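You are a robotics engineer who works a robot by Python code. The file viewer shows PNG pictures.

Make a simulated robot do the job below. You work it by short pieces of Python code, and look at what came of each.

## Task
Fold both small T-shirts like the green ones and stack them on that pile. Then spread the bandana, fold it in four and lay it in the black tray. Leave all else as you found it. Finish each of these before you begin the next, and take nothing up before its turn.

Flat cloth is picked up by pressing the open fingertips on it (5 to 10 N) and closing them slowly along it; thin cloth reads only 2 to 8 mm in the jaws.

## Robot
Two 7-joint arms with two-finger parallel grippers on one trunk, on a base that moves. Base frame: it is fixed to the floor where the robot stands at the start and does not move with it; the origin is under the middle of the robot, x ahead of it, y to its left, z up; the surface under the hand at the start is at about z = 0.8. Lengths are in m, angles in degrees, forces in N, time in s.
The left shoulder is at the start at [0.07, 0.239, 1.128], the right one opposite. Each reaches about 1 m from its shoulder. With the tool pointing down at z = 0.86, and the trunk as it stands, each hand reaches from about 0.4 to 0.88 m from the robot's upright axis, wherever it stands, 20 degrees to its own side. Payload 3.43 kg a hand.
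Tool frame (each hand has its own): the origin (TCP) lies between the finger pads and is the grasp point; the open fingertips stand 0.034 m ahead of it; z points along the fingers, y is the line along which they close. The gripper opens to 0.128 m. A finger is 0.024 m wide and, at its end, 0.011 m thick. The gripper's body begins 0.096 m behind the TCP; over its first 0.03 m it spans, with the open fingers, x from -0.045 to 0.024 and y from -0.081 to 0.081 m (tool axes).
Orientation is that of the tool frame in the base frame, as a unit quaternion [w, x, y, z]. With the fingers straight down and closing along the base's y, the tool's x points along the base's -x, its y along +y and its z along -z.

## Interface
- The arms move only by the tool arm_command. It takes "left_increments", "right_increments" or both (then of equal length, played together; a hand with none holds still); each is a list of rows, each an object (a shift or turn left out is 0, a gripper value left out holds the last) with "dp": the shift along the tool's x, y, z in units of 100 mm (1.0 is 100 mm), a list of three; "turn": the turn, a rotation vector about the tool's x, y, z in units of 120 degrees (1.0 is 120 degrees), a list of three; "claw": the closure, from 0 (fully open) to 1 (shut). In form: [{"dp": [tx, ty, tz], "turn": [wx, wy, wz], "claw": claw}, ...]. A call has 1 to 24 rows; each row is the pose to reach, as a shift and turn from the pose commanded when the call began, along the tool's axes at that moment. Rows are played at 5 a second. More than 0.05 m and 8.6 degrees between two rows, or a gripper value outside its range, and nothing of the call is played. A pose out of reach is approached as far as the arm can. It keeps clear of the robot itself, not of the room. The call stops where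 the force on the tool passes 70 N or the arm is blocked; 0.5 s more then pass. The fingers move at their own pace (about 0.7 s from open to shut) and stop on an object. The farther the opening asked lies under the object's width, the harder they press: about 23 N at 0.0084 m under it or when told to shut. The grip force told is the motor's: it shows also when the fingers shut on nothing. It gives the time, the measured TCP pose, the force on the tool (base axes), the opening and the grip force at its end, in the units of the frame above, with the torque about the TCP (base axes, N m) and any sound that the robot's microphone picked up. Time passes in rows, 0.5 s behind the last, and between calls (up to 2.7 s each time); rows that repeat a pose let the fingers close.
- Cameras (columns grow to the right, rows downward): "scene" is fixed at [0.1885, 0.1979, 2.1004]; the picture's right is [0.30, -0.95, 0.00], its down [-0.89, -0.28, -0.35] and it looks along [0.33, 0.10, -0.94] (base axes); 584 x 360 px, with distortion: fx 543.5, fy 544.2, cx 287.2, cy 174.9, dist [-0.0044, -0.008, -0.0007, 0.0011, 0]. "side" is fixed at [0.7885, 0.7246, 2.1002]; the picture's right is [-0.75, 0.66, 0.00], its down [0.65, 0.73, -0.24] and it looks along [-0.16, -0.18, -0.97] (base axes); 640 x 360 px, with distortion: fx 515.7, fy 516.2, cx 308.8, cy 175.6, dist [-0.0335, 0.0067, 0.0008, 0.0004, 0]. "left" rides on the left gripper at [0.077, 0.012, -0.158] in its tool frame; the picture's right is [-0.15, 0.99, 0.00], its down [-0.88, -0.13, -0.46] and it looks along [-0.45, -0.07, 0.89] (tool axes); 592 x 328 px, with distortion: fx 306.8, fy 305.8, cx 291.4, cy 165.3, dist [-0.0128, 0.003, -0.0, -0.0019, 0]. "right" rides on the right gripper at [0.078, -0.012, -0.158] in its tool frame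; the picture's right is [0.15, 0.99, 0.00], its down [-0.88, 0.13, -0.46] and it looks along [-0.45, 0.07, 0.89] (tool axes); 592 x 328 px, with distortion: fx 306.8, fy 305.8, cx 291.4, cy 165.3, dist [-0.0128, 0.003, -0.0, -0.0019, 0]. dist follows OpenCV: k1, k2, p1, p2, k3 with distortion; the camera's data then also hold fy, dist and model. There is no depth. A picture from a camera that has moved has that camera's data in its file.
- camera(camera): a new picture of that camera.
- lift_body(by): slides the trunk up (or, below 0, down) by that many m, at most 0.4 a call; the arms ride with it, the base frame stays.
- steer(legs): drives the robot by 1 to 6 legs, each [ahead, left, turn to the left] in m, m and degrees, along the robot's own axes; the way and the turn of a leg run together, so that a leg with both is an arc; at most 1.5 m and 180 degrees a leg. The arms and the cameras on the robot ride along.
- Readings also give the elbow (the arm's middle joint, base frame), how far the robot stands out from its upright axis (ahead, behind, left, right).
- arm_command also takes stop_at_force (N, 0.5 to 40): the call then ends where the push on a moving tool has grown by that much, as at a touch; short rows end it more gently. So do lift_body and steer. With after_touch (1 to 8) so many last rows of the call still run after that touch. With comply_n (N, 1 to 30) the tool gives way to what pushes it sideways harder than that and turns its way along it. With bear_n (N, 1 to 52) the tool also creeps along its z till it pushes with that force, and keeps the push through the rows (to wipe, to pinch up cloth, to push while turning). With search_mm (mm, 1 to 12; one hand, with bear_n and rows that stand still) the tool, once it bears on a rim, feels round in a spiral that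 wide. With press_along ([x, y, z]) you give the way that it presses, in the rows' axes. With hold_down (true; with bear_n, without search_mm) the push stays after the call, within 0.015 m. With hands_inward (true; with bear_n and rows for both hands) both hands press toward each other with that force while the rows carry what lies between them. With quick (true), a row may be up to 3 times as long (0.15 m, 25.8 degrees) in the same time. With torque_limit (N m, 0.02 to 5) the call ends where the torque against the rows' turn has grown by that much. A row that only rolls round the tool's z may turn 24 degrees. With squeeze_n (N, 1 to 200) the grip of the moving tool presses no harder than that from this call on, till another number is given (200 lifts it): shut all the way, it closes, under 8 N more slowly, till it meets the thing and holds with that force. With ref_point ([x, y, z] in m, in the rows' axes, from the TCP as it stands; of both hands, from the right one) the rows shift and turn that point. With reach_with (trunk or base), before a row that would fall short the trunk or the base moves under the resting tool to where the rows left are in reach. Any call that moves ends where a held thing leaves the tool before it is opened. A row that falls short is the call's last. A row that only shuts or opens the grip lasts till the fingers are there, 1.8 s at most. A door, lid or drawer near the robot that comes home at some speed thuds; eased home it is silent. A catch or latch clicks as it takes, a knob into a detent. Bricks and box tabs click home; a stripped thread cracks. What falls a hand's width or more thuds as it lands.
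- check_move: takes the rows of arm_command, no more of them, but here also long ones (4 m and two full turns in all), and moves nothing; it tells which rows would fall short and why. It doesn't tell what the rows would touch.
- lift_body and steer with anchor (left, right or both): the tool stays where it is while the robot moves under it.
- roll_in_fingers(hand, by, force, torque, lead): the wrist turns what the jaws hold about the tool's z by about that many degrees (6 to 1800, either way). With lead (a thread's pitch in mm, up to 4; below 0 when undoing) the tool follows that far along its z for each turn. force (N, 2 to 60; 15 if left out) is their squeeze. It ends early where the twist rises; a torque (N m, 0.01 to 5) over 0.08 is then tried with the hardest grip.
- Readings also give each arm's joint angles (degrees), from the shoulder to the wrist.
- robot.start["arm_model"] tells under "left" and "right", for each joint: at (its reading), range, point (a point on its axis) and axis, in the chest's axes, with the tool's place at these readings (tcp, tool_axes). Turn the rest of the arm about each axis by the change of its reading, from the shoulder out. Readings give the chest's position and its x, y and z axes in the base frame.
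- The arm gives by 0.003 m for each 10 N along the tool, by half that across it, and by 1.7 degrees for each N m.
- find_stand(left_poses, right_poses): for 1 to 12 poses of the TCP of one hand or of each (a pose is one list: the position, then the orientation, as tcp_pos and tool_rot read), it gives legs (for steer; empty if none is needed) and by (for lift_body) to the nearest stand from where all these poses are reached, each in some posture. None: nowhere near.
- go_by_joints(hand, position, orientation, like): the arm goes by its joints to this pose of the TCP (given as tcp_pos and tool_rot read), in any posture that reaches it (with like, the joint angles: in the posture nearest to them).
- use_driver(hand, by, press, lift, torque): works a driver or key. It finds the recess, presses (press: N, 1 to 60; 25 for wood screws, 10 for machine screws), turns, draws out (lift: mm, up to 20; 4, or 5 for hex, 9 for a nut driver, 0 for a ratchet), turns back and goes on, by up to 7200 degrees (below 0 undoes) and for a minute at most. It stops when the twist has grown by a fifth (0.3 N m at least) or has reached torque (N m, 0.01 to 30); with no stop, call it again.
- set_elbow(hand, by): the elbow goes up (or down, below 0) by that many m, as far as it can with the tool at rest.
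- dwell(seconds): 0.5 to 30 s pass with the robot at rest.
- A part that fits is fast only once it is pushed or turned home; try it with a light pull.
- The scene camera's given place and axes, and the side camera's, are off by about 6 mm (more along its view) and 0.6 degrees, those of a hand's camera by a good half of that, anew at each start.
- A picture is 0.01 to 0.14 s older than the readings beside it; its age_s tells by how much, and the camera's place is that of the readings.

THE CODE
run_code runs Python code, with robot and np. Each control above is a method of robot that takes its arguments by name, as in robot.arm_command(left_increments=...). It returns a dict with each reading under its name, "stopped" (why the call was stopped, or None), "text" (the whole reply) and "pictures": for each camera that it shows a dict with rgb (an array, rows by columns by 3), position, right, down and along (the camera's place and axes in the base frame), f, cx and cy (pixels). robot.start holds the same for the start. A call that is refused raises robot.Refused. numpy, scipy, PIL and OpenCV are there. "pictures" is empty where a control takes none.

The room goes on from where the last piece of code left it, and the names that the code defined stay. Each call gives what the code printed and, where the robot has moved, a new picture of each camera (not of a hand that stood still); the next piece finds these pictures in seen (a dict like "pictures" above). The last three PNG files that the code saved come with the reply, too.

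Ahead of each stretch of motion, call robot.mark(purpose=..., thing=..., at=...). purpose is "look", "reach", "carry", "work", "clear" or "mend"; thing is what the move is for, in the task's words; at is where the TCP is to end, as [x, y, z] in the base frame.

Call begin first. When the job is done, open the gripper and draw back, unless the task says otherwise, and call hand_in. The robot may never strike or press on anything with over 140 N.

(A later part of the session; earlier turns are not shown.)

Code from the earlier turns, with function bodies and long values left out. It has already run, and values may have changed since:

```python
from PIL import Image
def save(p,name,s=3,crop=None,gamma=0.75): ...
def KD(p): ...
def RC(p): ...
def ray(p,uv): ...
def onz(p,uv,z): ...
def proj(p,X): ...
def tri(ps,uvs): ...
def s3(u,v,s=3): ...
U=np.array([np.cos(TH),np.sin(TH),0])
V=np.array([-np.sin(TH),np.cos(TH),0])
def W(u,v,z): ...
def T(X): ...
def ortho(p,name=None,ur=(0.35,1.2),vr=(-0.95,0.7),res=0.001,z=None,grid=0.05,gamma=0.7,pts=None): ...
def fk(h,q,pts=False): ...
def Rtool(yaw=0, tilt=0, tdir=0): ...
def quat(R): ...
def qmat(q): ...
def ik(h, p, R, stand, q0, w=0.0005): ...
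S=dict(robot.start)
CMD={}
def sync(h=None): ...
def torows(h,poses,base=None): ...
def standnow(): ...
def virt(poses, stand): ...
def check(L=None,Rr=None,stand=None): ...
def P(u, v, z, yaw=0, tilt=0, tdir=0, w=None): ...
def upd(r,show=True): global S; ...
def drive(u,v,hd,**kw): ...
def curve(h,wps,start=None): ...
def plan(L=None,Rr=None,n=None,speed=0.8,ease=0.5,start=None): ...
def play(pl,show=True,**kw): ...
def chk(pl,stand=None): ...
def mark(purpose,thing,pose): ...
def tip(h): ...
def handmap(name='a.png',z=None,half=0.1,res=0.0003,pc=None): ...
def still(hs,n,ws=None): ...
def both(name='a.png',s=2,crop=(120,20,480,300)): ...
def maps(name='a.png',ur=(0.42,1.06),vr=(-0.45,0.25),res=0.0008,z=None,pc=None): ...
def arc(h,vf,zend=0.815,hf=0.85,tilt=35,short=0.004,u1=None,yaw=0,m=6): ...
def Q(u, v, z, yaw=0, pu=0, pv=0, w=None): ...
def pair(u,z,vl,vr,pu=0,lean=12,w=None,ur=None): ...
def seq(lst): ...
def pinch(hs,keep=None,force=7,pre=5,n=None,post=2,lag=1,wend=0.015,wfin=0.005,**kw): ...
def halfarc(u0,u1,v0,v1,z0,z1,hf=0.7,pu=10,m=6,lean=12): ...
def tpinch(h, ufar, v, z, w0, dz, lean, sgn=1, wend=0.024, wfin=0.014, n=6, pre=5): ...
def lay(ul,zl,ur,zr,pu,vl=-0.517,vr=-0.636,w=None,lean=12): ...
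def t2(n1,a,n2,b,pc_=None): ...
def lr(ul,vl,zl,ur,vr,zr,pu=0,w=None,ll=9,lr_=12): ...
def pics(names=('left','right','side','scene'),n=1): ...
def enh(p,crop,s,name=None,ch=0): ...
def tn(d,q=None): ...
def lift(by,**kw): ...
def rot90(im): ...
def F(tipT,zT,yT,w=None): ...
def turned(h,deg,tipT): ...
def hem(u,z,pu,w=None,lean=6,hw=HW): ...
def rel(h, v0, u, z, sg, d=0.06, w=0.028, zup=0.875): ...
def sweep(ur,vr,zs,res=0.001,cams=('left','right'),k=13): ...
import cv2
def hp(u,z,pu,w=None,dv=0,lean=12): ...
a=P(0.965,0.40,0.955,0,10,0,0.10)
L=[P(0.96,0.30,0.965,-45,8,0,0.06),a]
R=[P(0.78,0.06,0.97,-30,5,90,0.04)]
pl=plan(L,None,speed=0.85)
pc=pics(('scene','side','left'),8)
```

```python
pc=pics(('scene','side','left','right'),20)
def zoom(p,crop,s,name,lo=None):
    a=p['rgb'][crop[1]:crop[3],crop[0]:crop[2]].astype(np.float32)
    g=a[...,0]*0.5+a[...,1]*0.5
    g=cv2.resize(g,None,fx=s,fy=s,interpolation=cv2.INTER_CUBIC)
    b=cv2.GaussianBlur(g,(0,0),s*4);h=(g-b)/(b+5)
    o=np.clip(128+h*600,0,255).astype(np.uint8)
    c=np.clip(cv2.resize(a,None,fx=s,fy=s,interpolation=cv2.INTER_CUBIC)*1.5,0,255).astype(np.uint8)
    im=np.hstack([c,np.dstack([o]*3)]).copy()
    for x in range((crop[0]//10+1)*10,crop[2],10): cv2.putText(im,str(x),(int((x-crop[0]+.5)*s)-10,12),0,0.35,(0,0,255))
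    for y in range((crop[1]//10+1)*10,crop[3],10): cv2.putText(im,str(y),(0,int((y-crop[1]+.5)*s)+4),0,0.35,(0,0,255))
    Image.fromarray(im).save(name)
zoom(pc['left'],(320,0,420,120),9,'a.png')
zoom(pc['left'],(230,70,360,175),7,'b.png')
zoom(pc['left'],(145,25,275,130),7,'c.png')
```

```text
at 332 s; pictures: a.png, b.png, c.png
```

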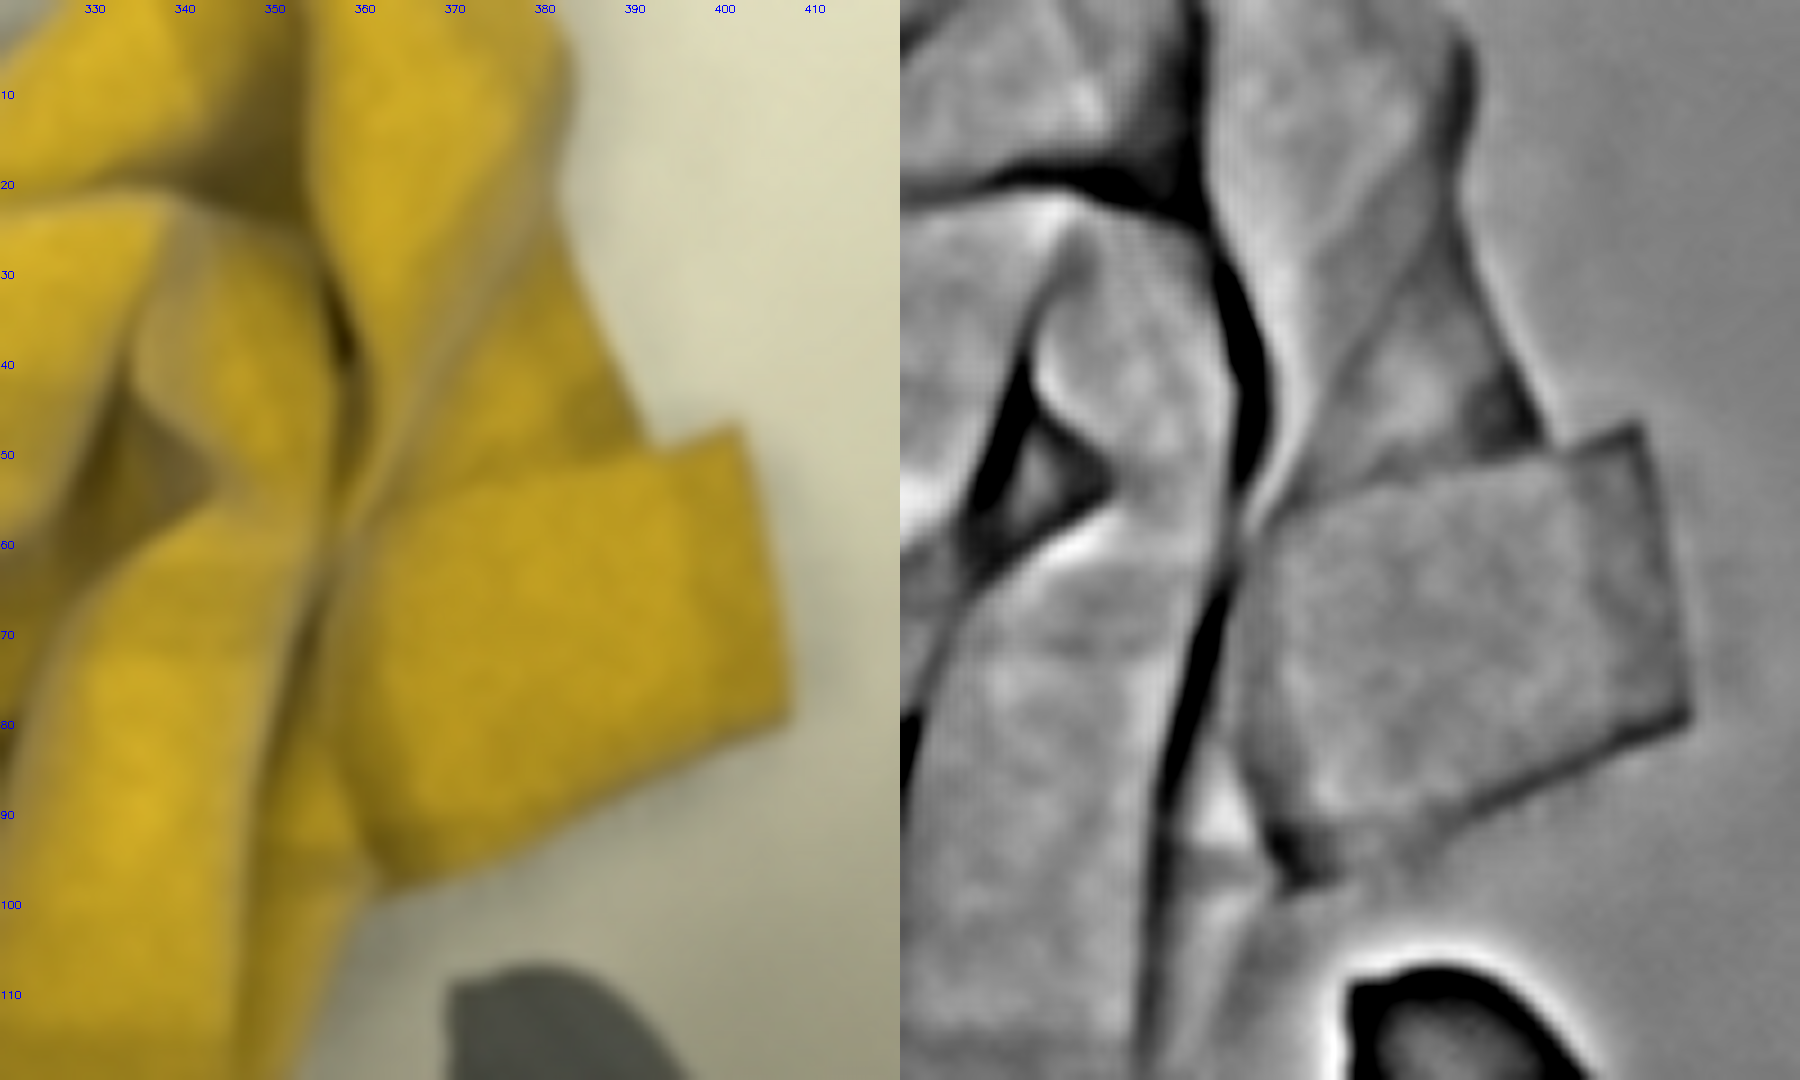

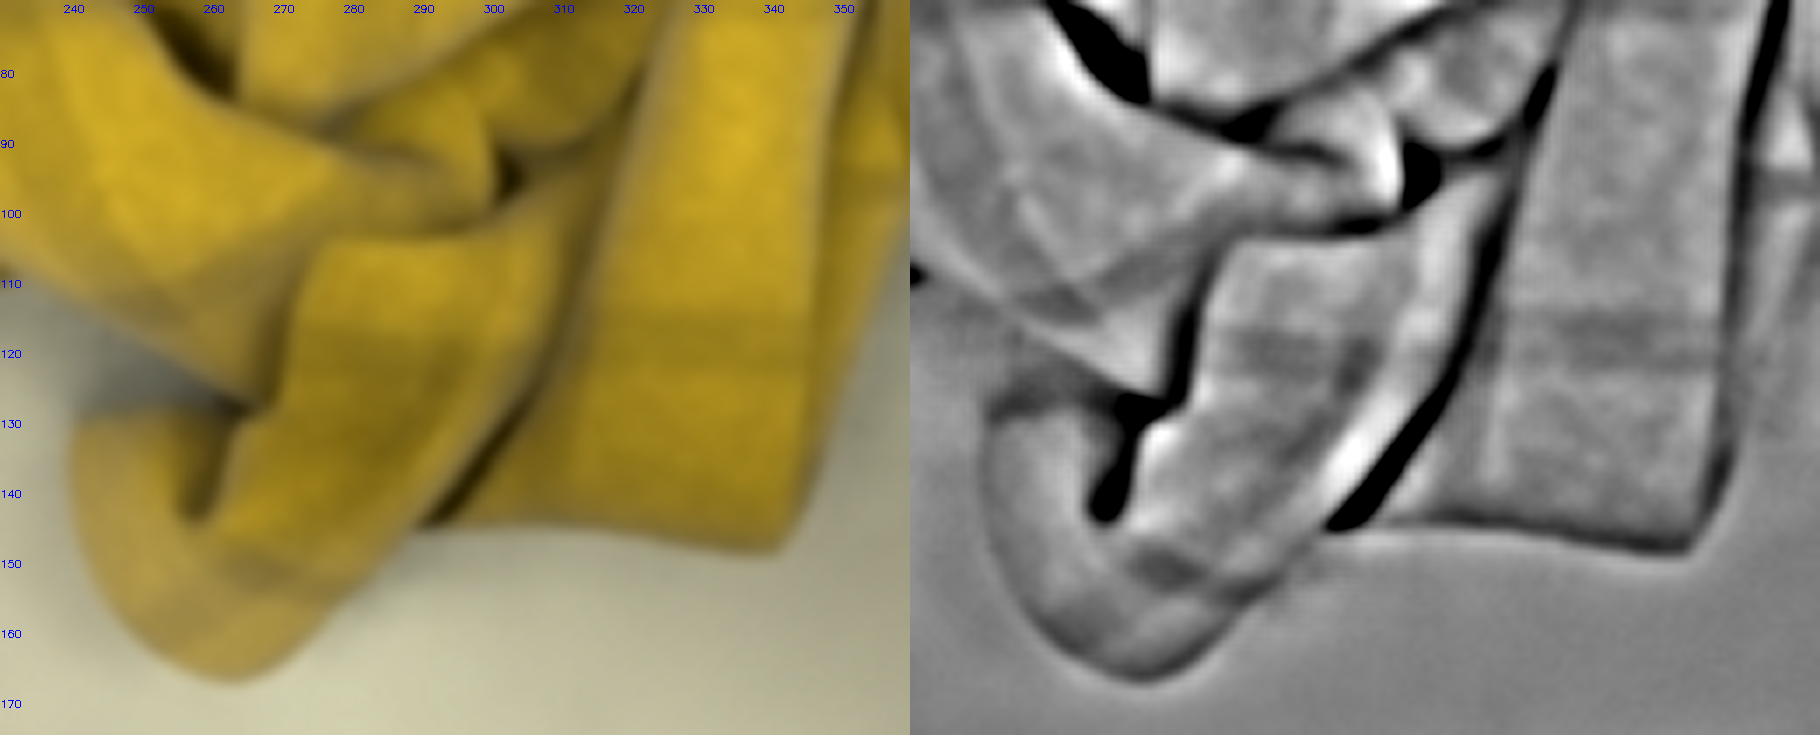

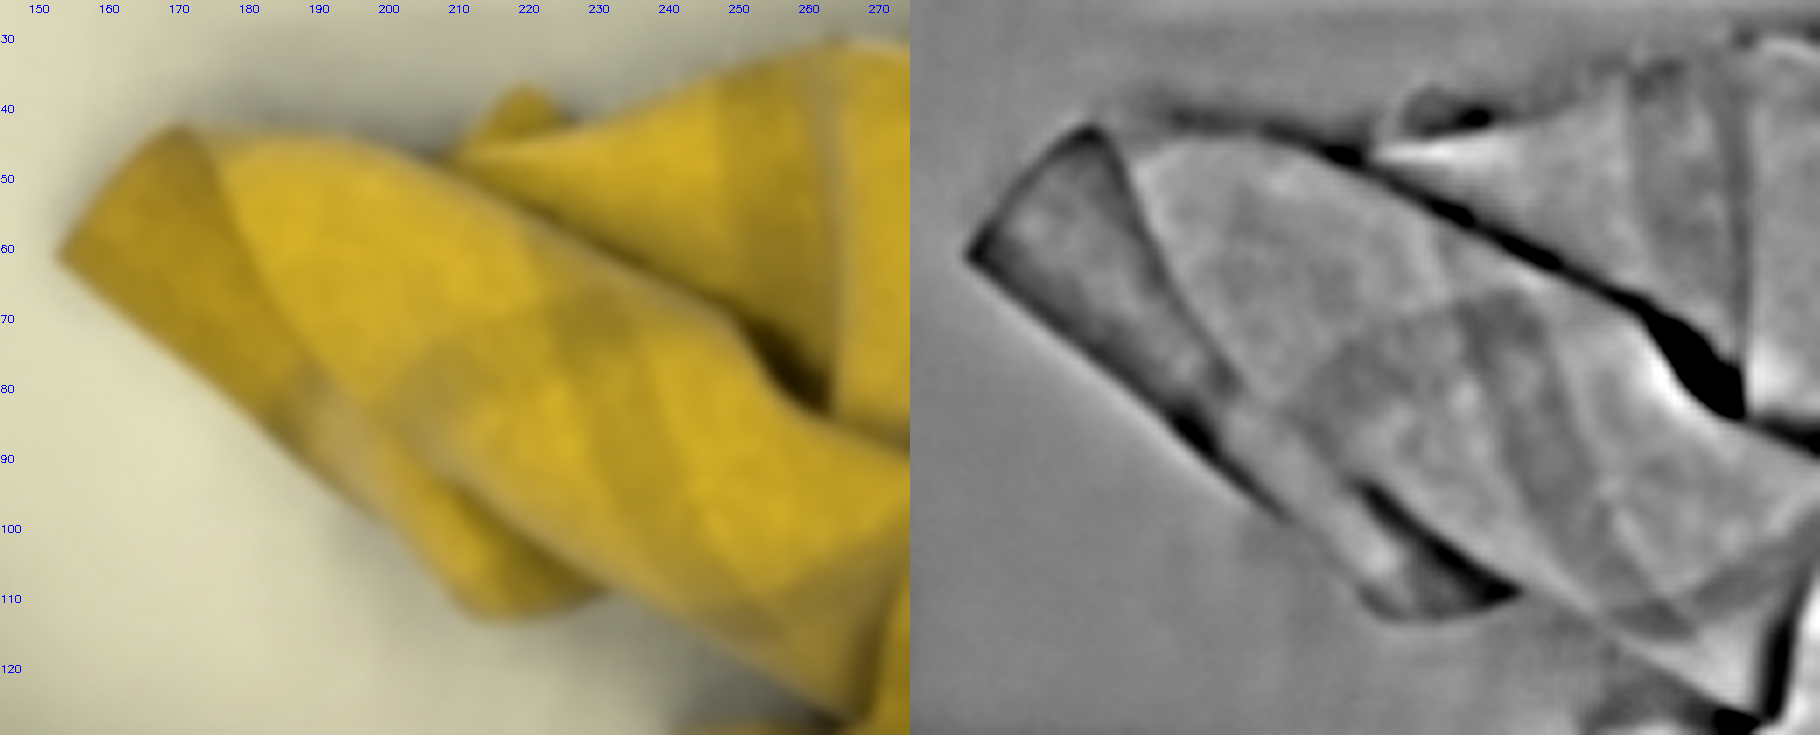

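```python
zoom(pc['right'],(315,0,415,50),9,'a.png')
zoom(pc['scene'],(115,50,230,125),8,'b.png')
print('A',tn({'left':(402,46.5),'side':(352.5,313)}),tn({'left':(407.5,79),'side':(349,328)}))
print('B',tn({'left':(153,61),'right':(337,37)}),tn({'left':(153,61),'side':(267,253)}),tn({'left':(170,42),'side':(281,252.5)}))
zoom(pc['side'],(255,243,365,338),8,'c.png')
```

```text
A (array([0.9609, 0.5127, 0.8177]), [[-2.7, 2.1], [1.3, -0.2]]) (array([0.9961, 0.521 , 0.8178]), [[-2.4, 1.6], [1.2, -0.1]])
B (array([0.9421, 0.2601, 0.8041]), [[2.4, 3.3], [-3.7, 0.5]]) (array([0.9355, 0.2592, 0.8084]), [[-2.3, -1.4], [0.2, 1.0]]) (array([0.9179, 0.2899, 0.8229]), [[-1.3, -0.8], [0.1, 0.5]])
at 332 s; pictures: a.png, b.png, c.png
```

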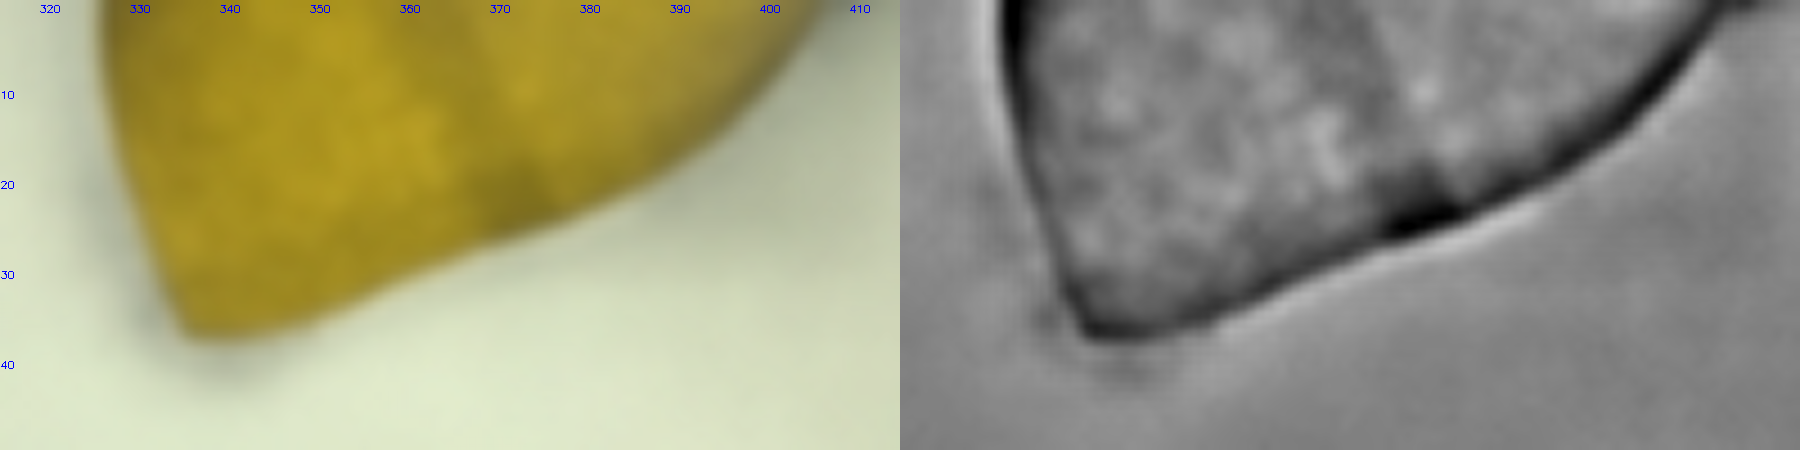

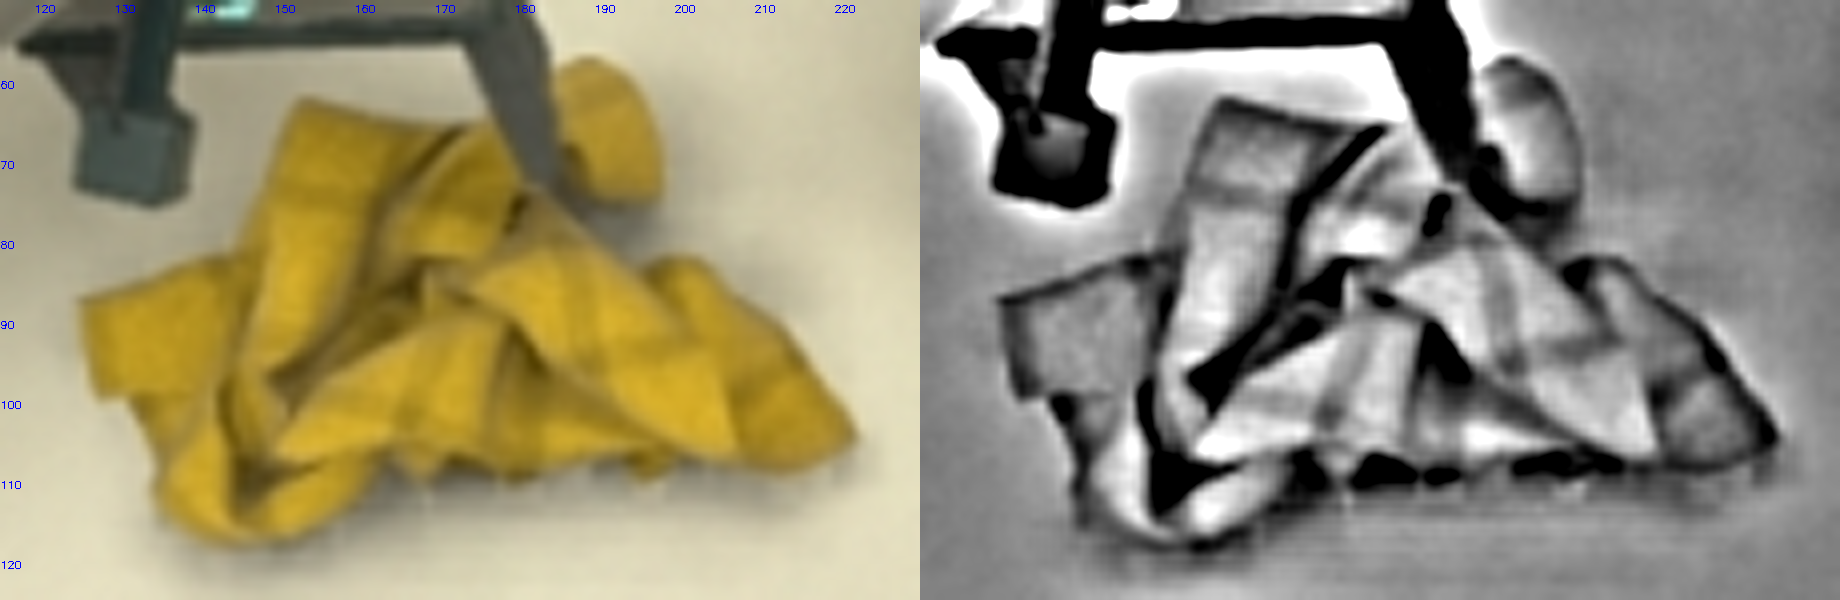

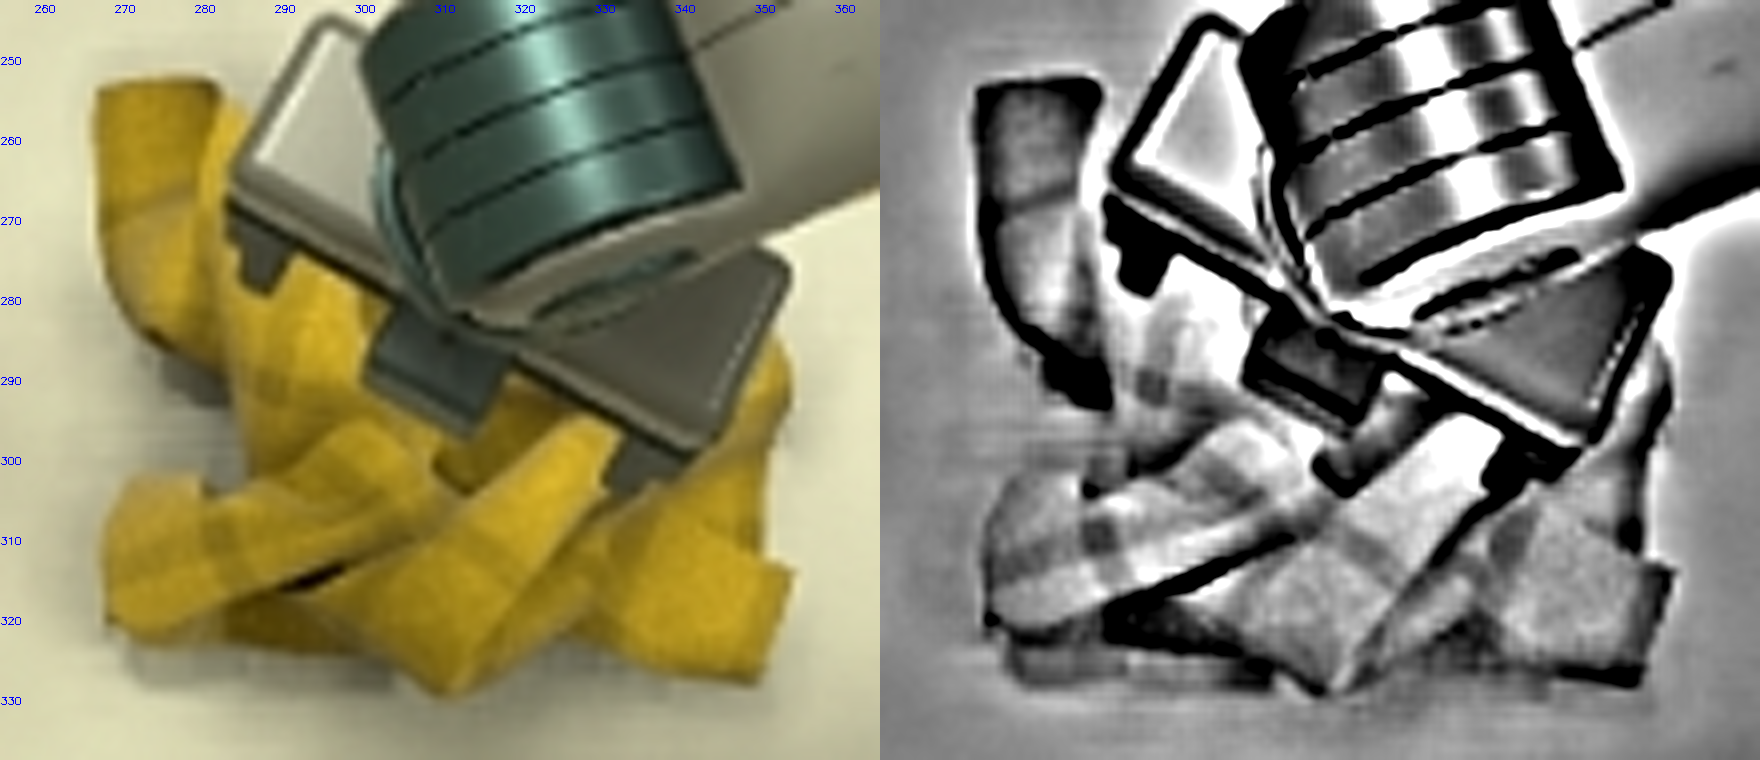

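```python
a=P(0.943,0.276,0.845,-95,0,0,0.036)
L=[P(0.95,0.31,0.92,-65,3,0,0.05),a]
R=[Q(0.84,0.02,0.945,-90,0,30,0.04),Q(0.72,-0.15,0.94,-90,0,50,0.06)]
pl=plan(L,R,speed=0.85);print(chk(pl))
mark('reach','bandana: corner',a)
if 'every row' in chk(pl): r=play(pl)
pc=pics(('scene','side','left'),6)
enh(pc['left'],(170,20,420,240),4,'a.png')
Image.fromarray(ortho(pc['left'],ur=(0.88,1.02),vr=(0.21,0.37),res=0.0002,z=0.805)).save('b.png')
```

```text
N=16 every row is in reach
t=336.7 stop=None
  left tip=[0.9431 0.2739 0.8455] F=[ 1.1 -0.1 -0.4] open=0.0367 g=0.1
  right tip=[ 0.72   -0.1529  0.9389] F=[ 0.3  0.8 -0.7] open=0.0596 g=0.1
at 337 s; pictures: scene, right, left, side, a.png, b.png
```

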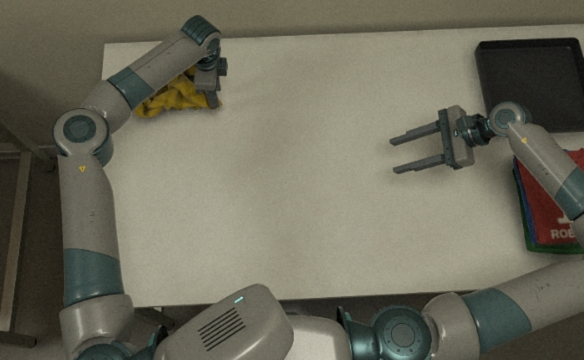

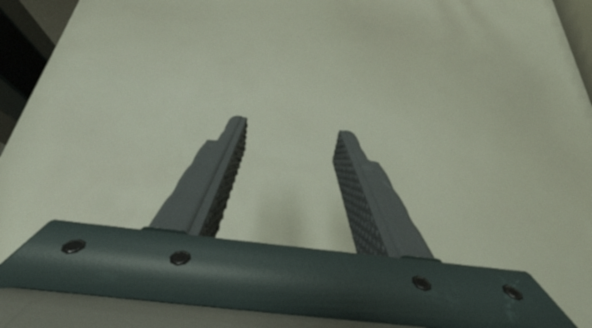

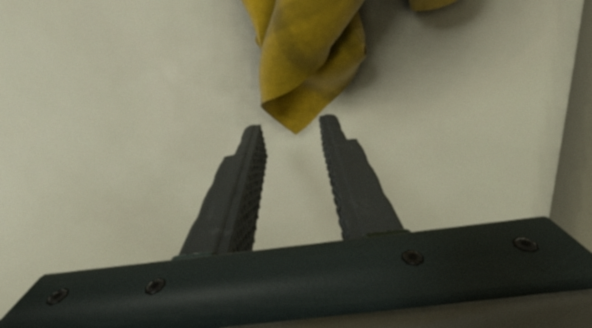

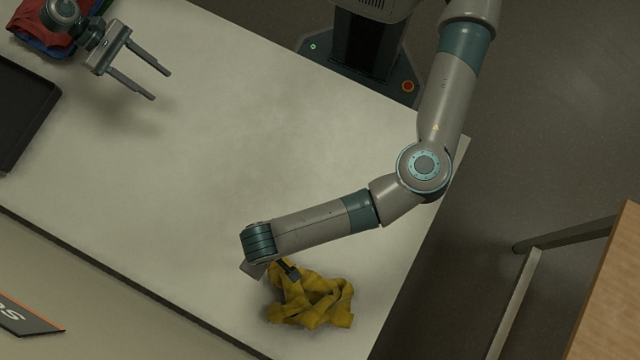

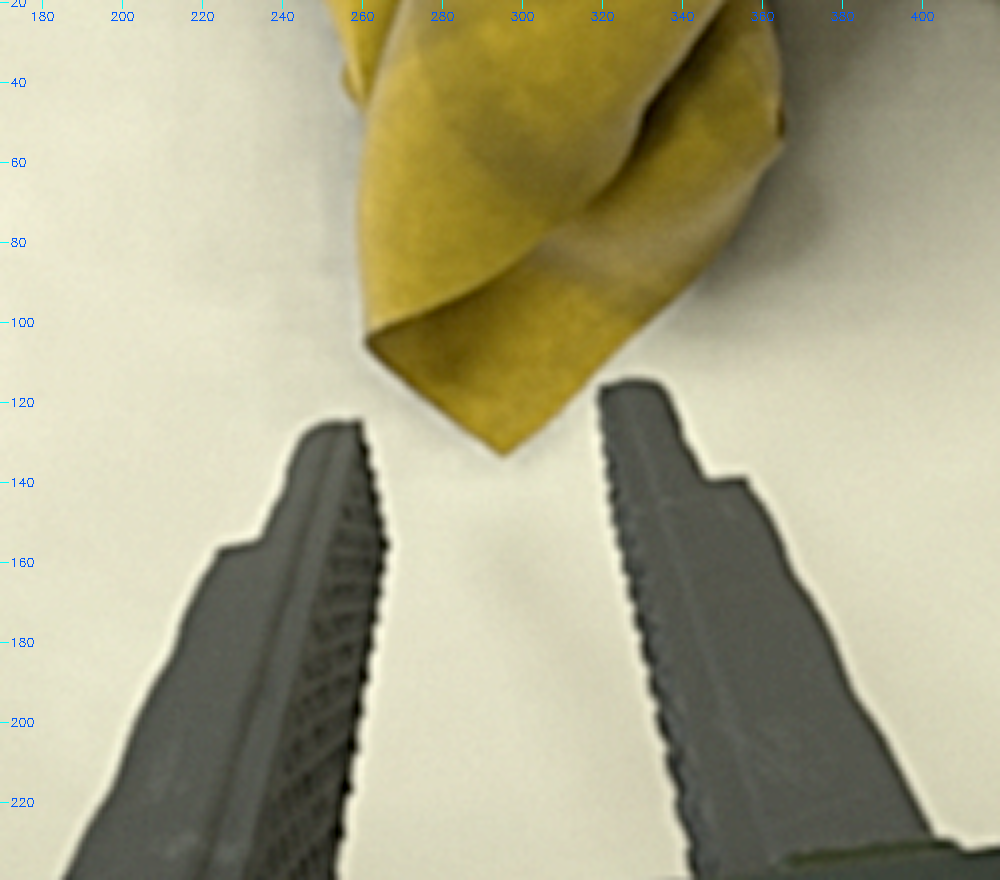

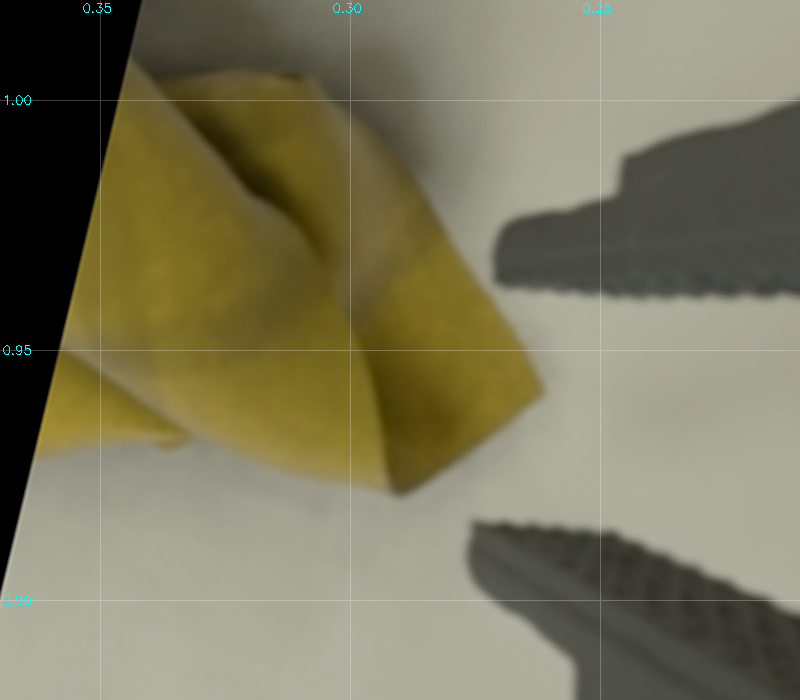

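```python
sync('left')
a=P(0.946,0.2775,0.807,-95,0,0,0.034)
mark('reach','bandana: corner',a)
r=play(plan([a],None,n=3),show=False)
r=pinch(['left'],force=7,pre=4,wend=0.010,wfin=0.003)
pc=pics(('left',),4)
enh(pc['left'],(170,20,420,240),4,'a.png')
```

```text
t=345.3 stop=None
  left tip=[0.9464 0.2776 0.8008] F=[ 1.4 -0.1  7.2] open=0.0020 g=2.6
  right tip=[ 0.72   -0.1522  0.9399] F=[-0.2  0.8 -0.6] open=0.0596 g=0.1
at 345 s; pictures: scene, left, side, a.png
```

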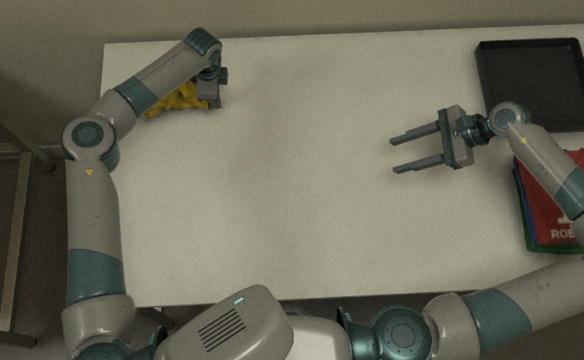

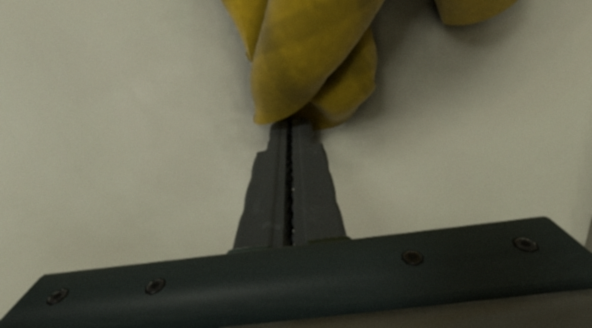

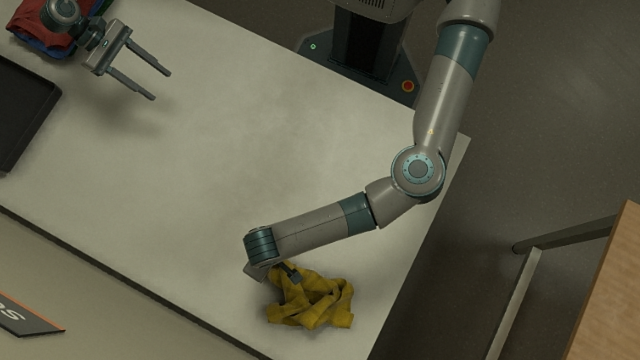

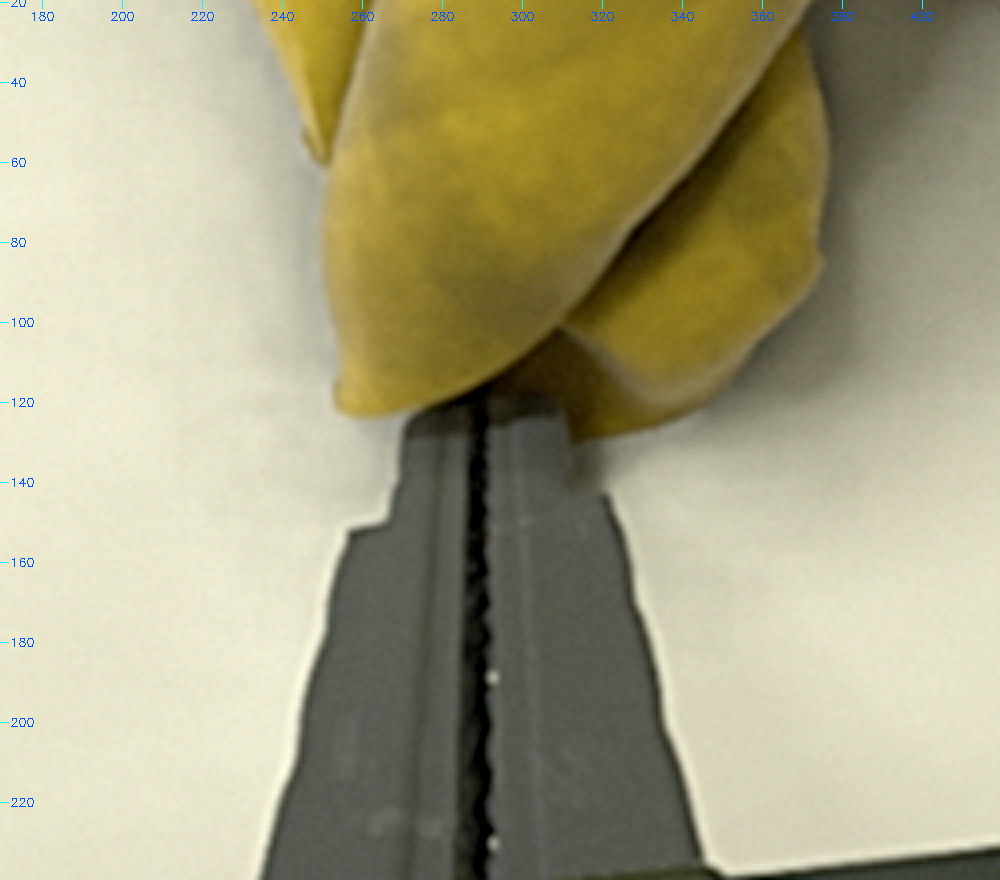

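```python
L=[P(0.944,0.277,0.83,-95),P(0.925,0.265,0.91,-93)]
mark('carry','bandana: lift by a corner',L[-1])
r=play(plan(L,None,n=5))
pc=pics(('left',),4)
enh(pc['left'],(150,0,450,240),4,'a.png')
```

```text
t=346.9 stop=None
  left tip=[0.9247 0.2658 0.9064] F=[ 0.9 -0.1 -0.9] open=0.0011 g=0.1
  right tip=[ 0.7204 -0.1523  0.9397] F=[-0.   0.2 -0.6] open=0.0596 g=0.0
at 347 s; pictures: scene, left, side, a.png
```

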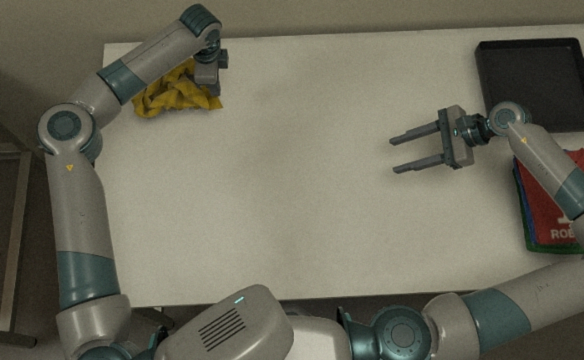

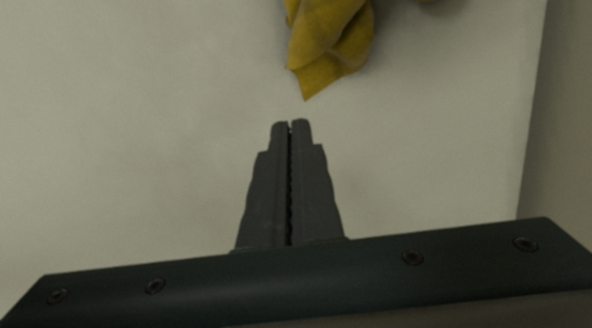

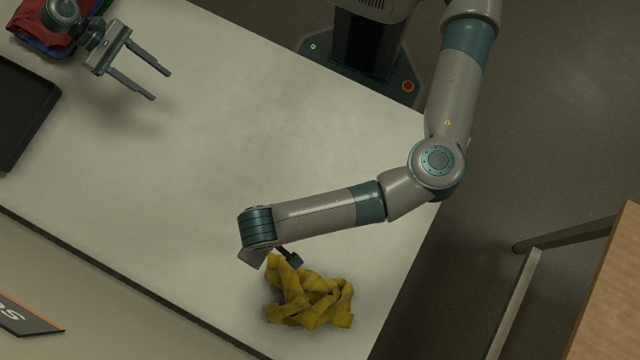

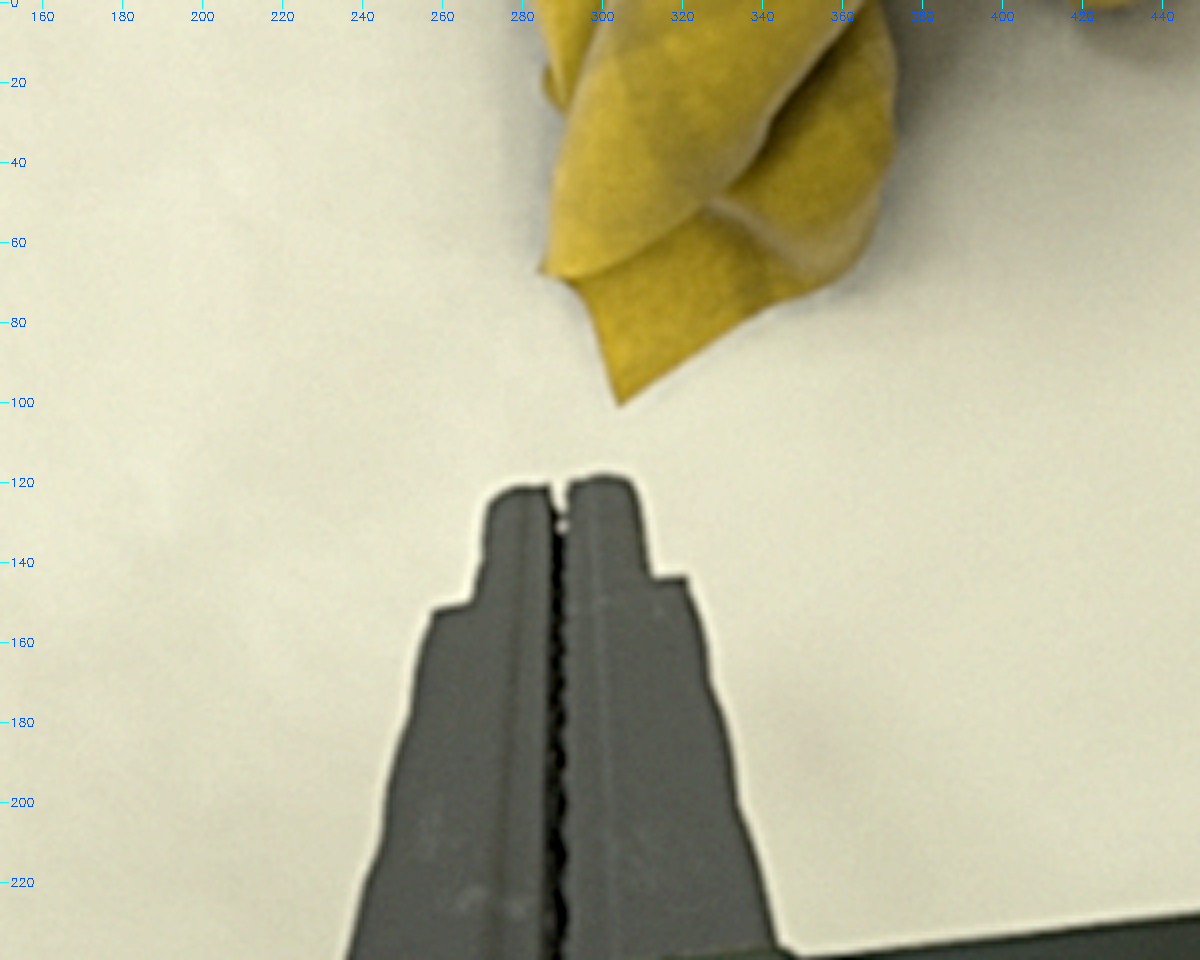

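```python
pc=pics(('scene','side','left'),8)
Image.fromarray(ortho(pc['left'],ur=(0.88,1.02),vr=(0.21,0.37),res=0.0002,z=0.805)).save('b.png')
enh(pc['side'],(255,240,320,300),14,'a.png')
print(tn({'left':(304,100.5),'scene':(223.5,107)}))
```

```text
(array([0.9352, 0.2581, 0.7922]), [[0.8, 0.8], [-0.3, 0.2]])
at 347 s; pictures: b.png, a.png
```

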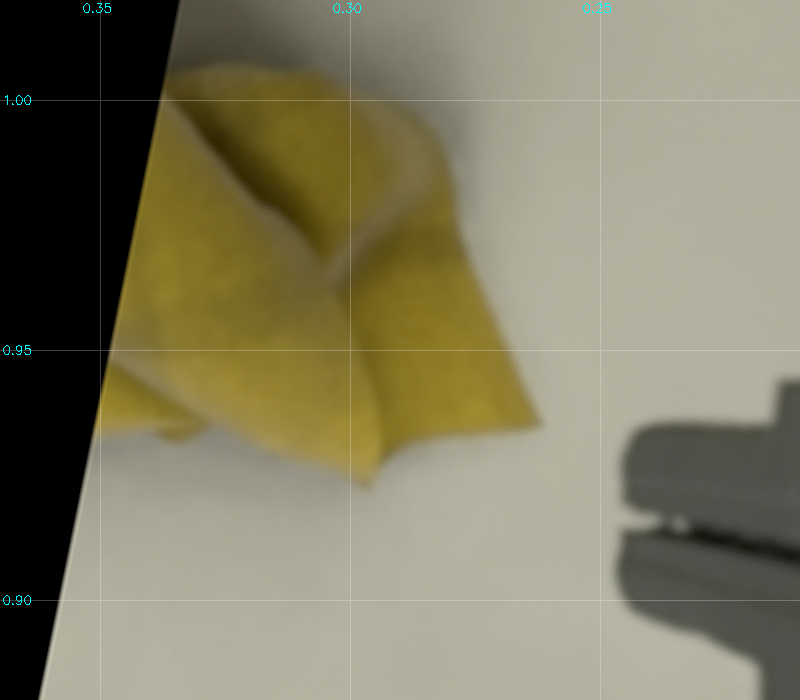

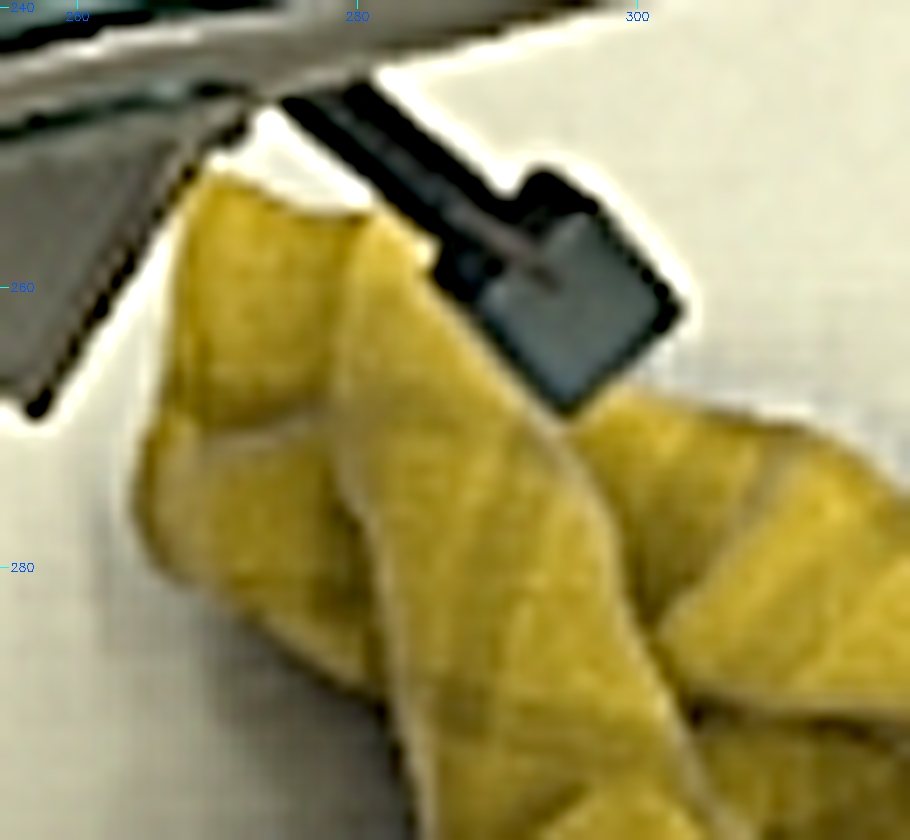

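```python
def pinch2(hs,keep=None,force=8,pre=4,wend=0.004,step=0.0075,**kw):
    w0={h:S[h+'_opening'] for h in hs}
    n=max(2,int(np.ceil((max(w0.values())-wend)/step)));pl={}
    for h in hs:
        p,R,wc=CMD[h];d=np.zeros(3)
        if keep and keep.get(h) is not None: d=keep[h][0]*U+keep[h][1]*V
        mid=[w0[h]+(wend-w0[h])*i/n for i in range(1,n+1)]
        ws=[wc]*pre+mid+[wend]+[0.0]*2
        sh=[0.0]*pre+[(w0[h]-w)/2 for w in mid]+[(w0[h]-wend)/2]*4;sh=sh[1:]
        pl[h]=[(p+d*s,R,w) for s,w in zip(sh,ws)]
    return play(pl,bear_n=force,**kw)
sync('left')
a=P(0.9595,0.283,0.806,-53,0,0,0.048)
L=[P(0.957,0.281,0.86,-58,0,0,0.048),a]
pl=plan(L,None,speed=0.7);print(chk(pl))
mark('mend','bandana: corner, second pinch',a)
r=play(pl,show=False)
pc=pics(('left',),2);a1=pc['left']['rgb'][20:240,170:420].copy()
r=pinch2(['left'],force=9)
pc=pics(('left',),2);a2=pc['left']['rgb'][20:240,170:420].copy()
save(np.hstack([a1,a2]),'a.png',s=3.5,gamma=0.6)
```

```text
N=9 every row is in reach
t=357.9 stop=None
  left tip=[0.9605 0.2826 0.801 ] F=[2.9 0.9 8.6] open=0.0048 g=3.1
  right tip=[ 0.72   -0.1522  0.9399] F=[-0.4  0.5 -0.7] open=0.0596 g=0.0
at 358 s; pictures: scene, left, side, a.png
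```

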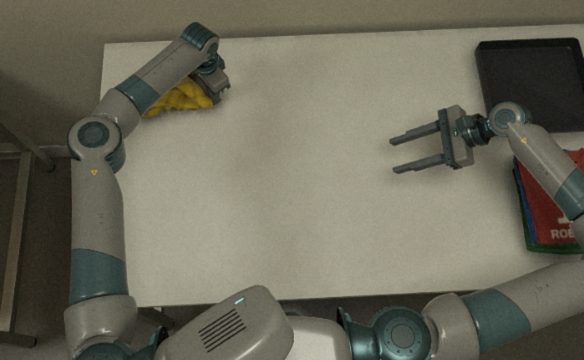

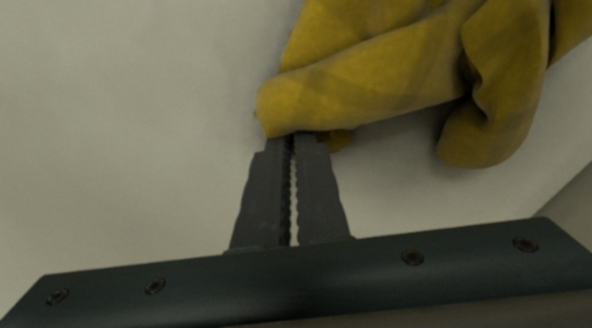

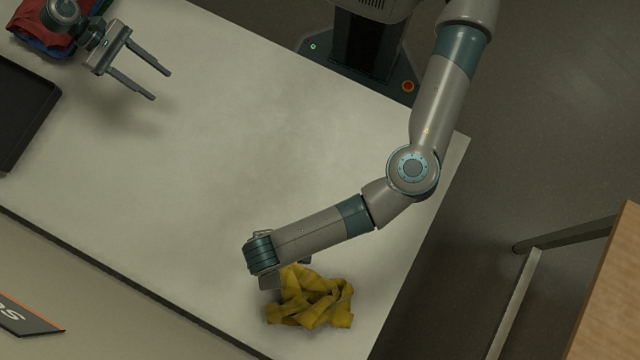

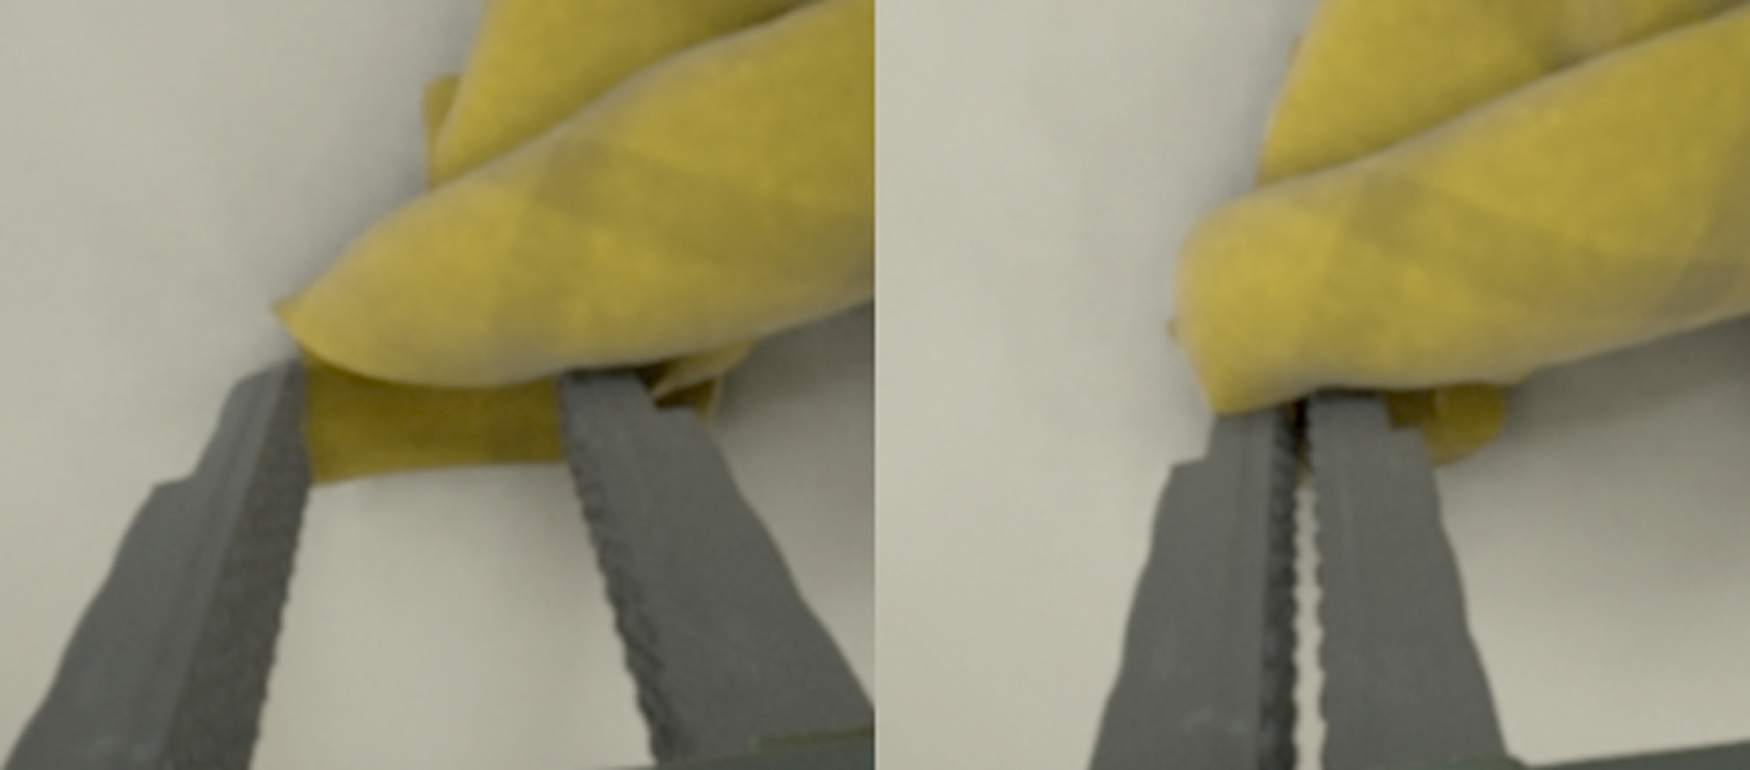

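```python
r=play(still(['left'],6),bear_n=1)
print(r['text'][:900])
```

```text
t=359.3 stop=None
  left tip=[0.9592 0.2825 0.8013] F=[1.6 0.3 1.1] open=0.0022 g=23.1
  right tip=[ 0.7203 -0.1523  0.9397] F=[-0.   0.4 -0.3] open=0.0596 g=0.0
clock: 359.3
left_tcp_pos: [0.8016, 0.5978, 0.8353]
left_tool_rot: [0.0, 0.283, 0.959, -0.001]
left_wrist_force: [1.4, 0.8, 1.1]
left_mean force: [1.76, 0.81, 3.73]
left_torque: [-0.14, 0.18, 0.0]
left_opening: 0.0022
left_grip_force: 23.1
left_joint angles: [87.1, 9.4, -99.7, 53.4, 93.8, -79.9, -13.0]
left_elbow: [0.474, 0.681, 1.13]
right_tcp_pos: [0.7374, 0.0826, 0.9616]
right_tool_rot: [-0.346, 0.518, 0.744, 0.242]
right_wrist_force: [-0.2, 0.4, -0.3]
right_mean force: [-0.36, 0.37, -0.43]
right_torque: [0.01, 0.02, -0.09]
right_opening: 0.0596
right_grip_force: 0.0
right_joint angles: [81.4, 82.4, -86.6, 106.1, -44.7, 66.0, -75.3]
right_elbow: [0.546, -0.313, 1.145]
left joints allow a turn about the tool's z of: [150.0, -190.0]
trunk travel left (down, up): [-0.638, 0.302]
robot x, y, heading: [0.1321, 0.2235, 24.1]
stands out: [0.83, 0.3, 0.36, 0.73]
chest position: [0.1376, 0.224
at 359 s; pictures: scene, side
```

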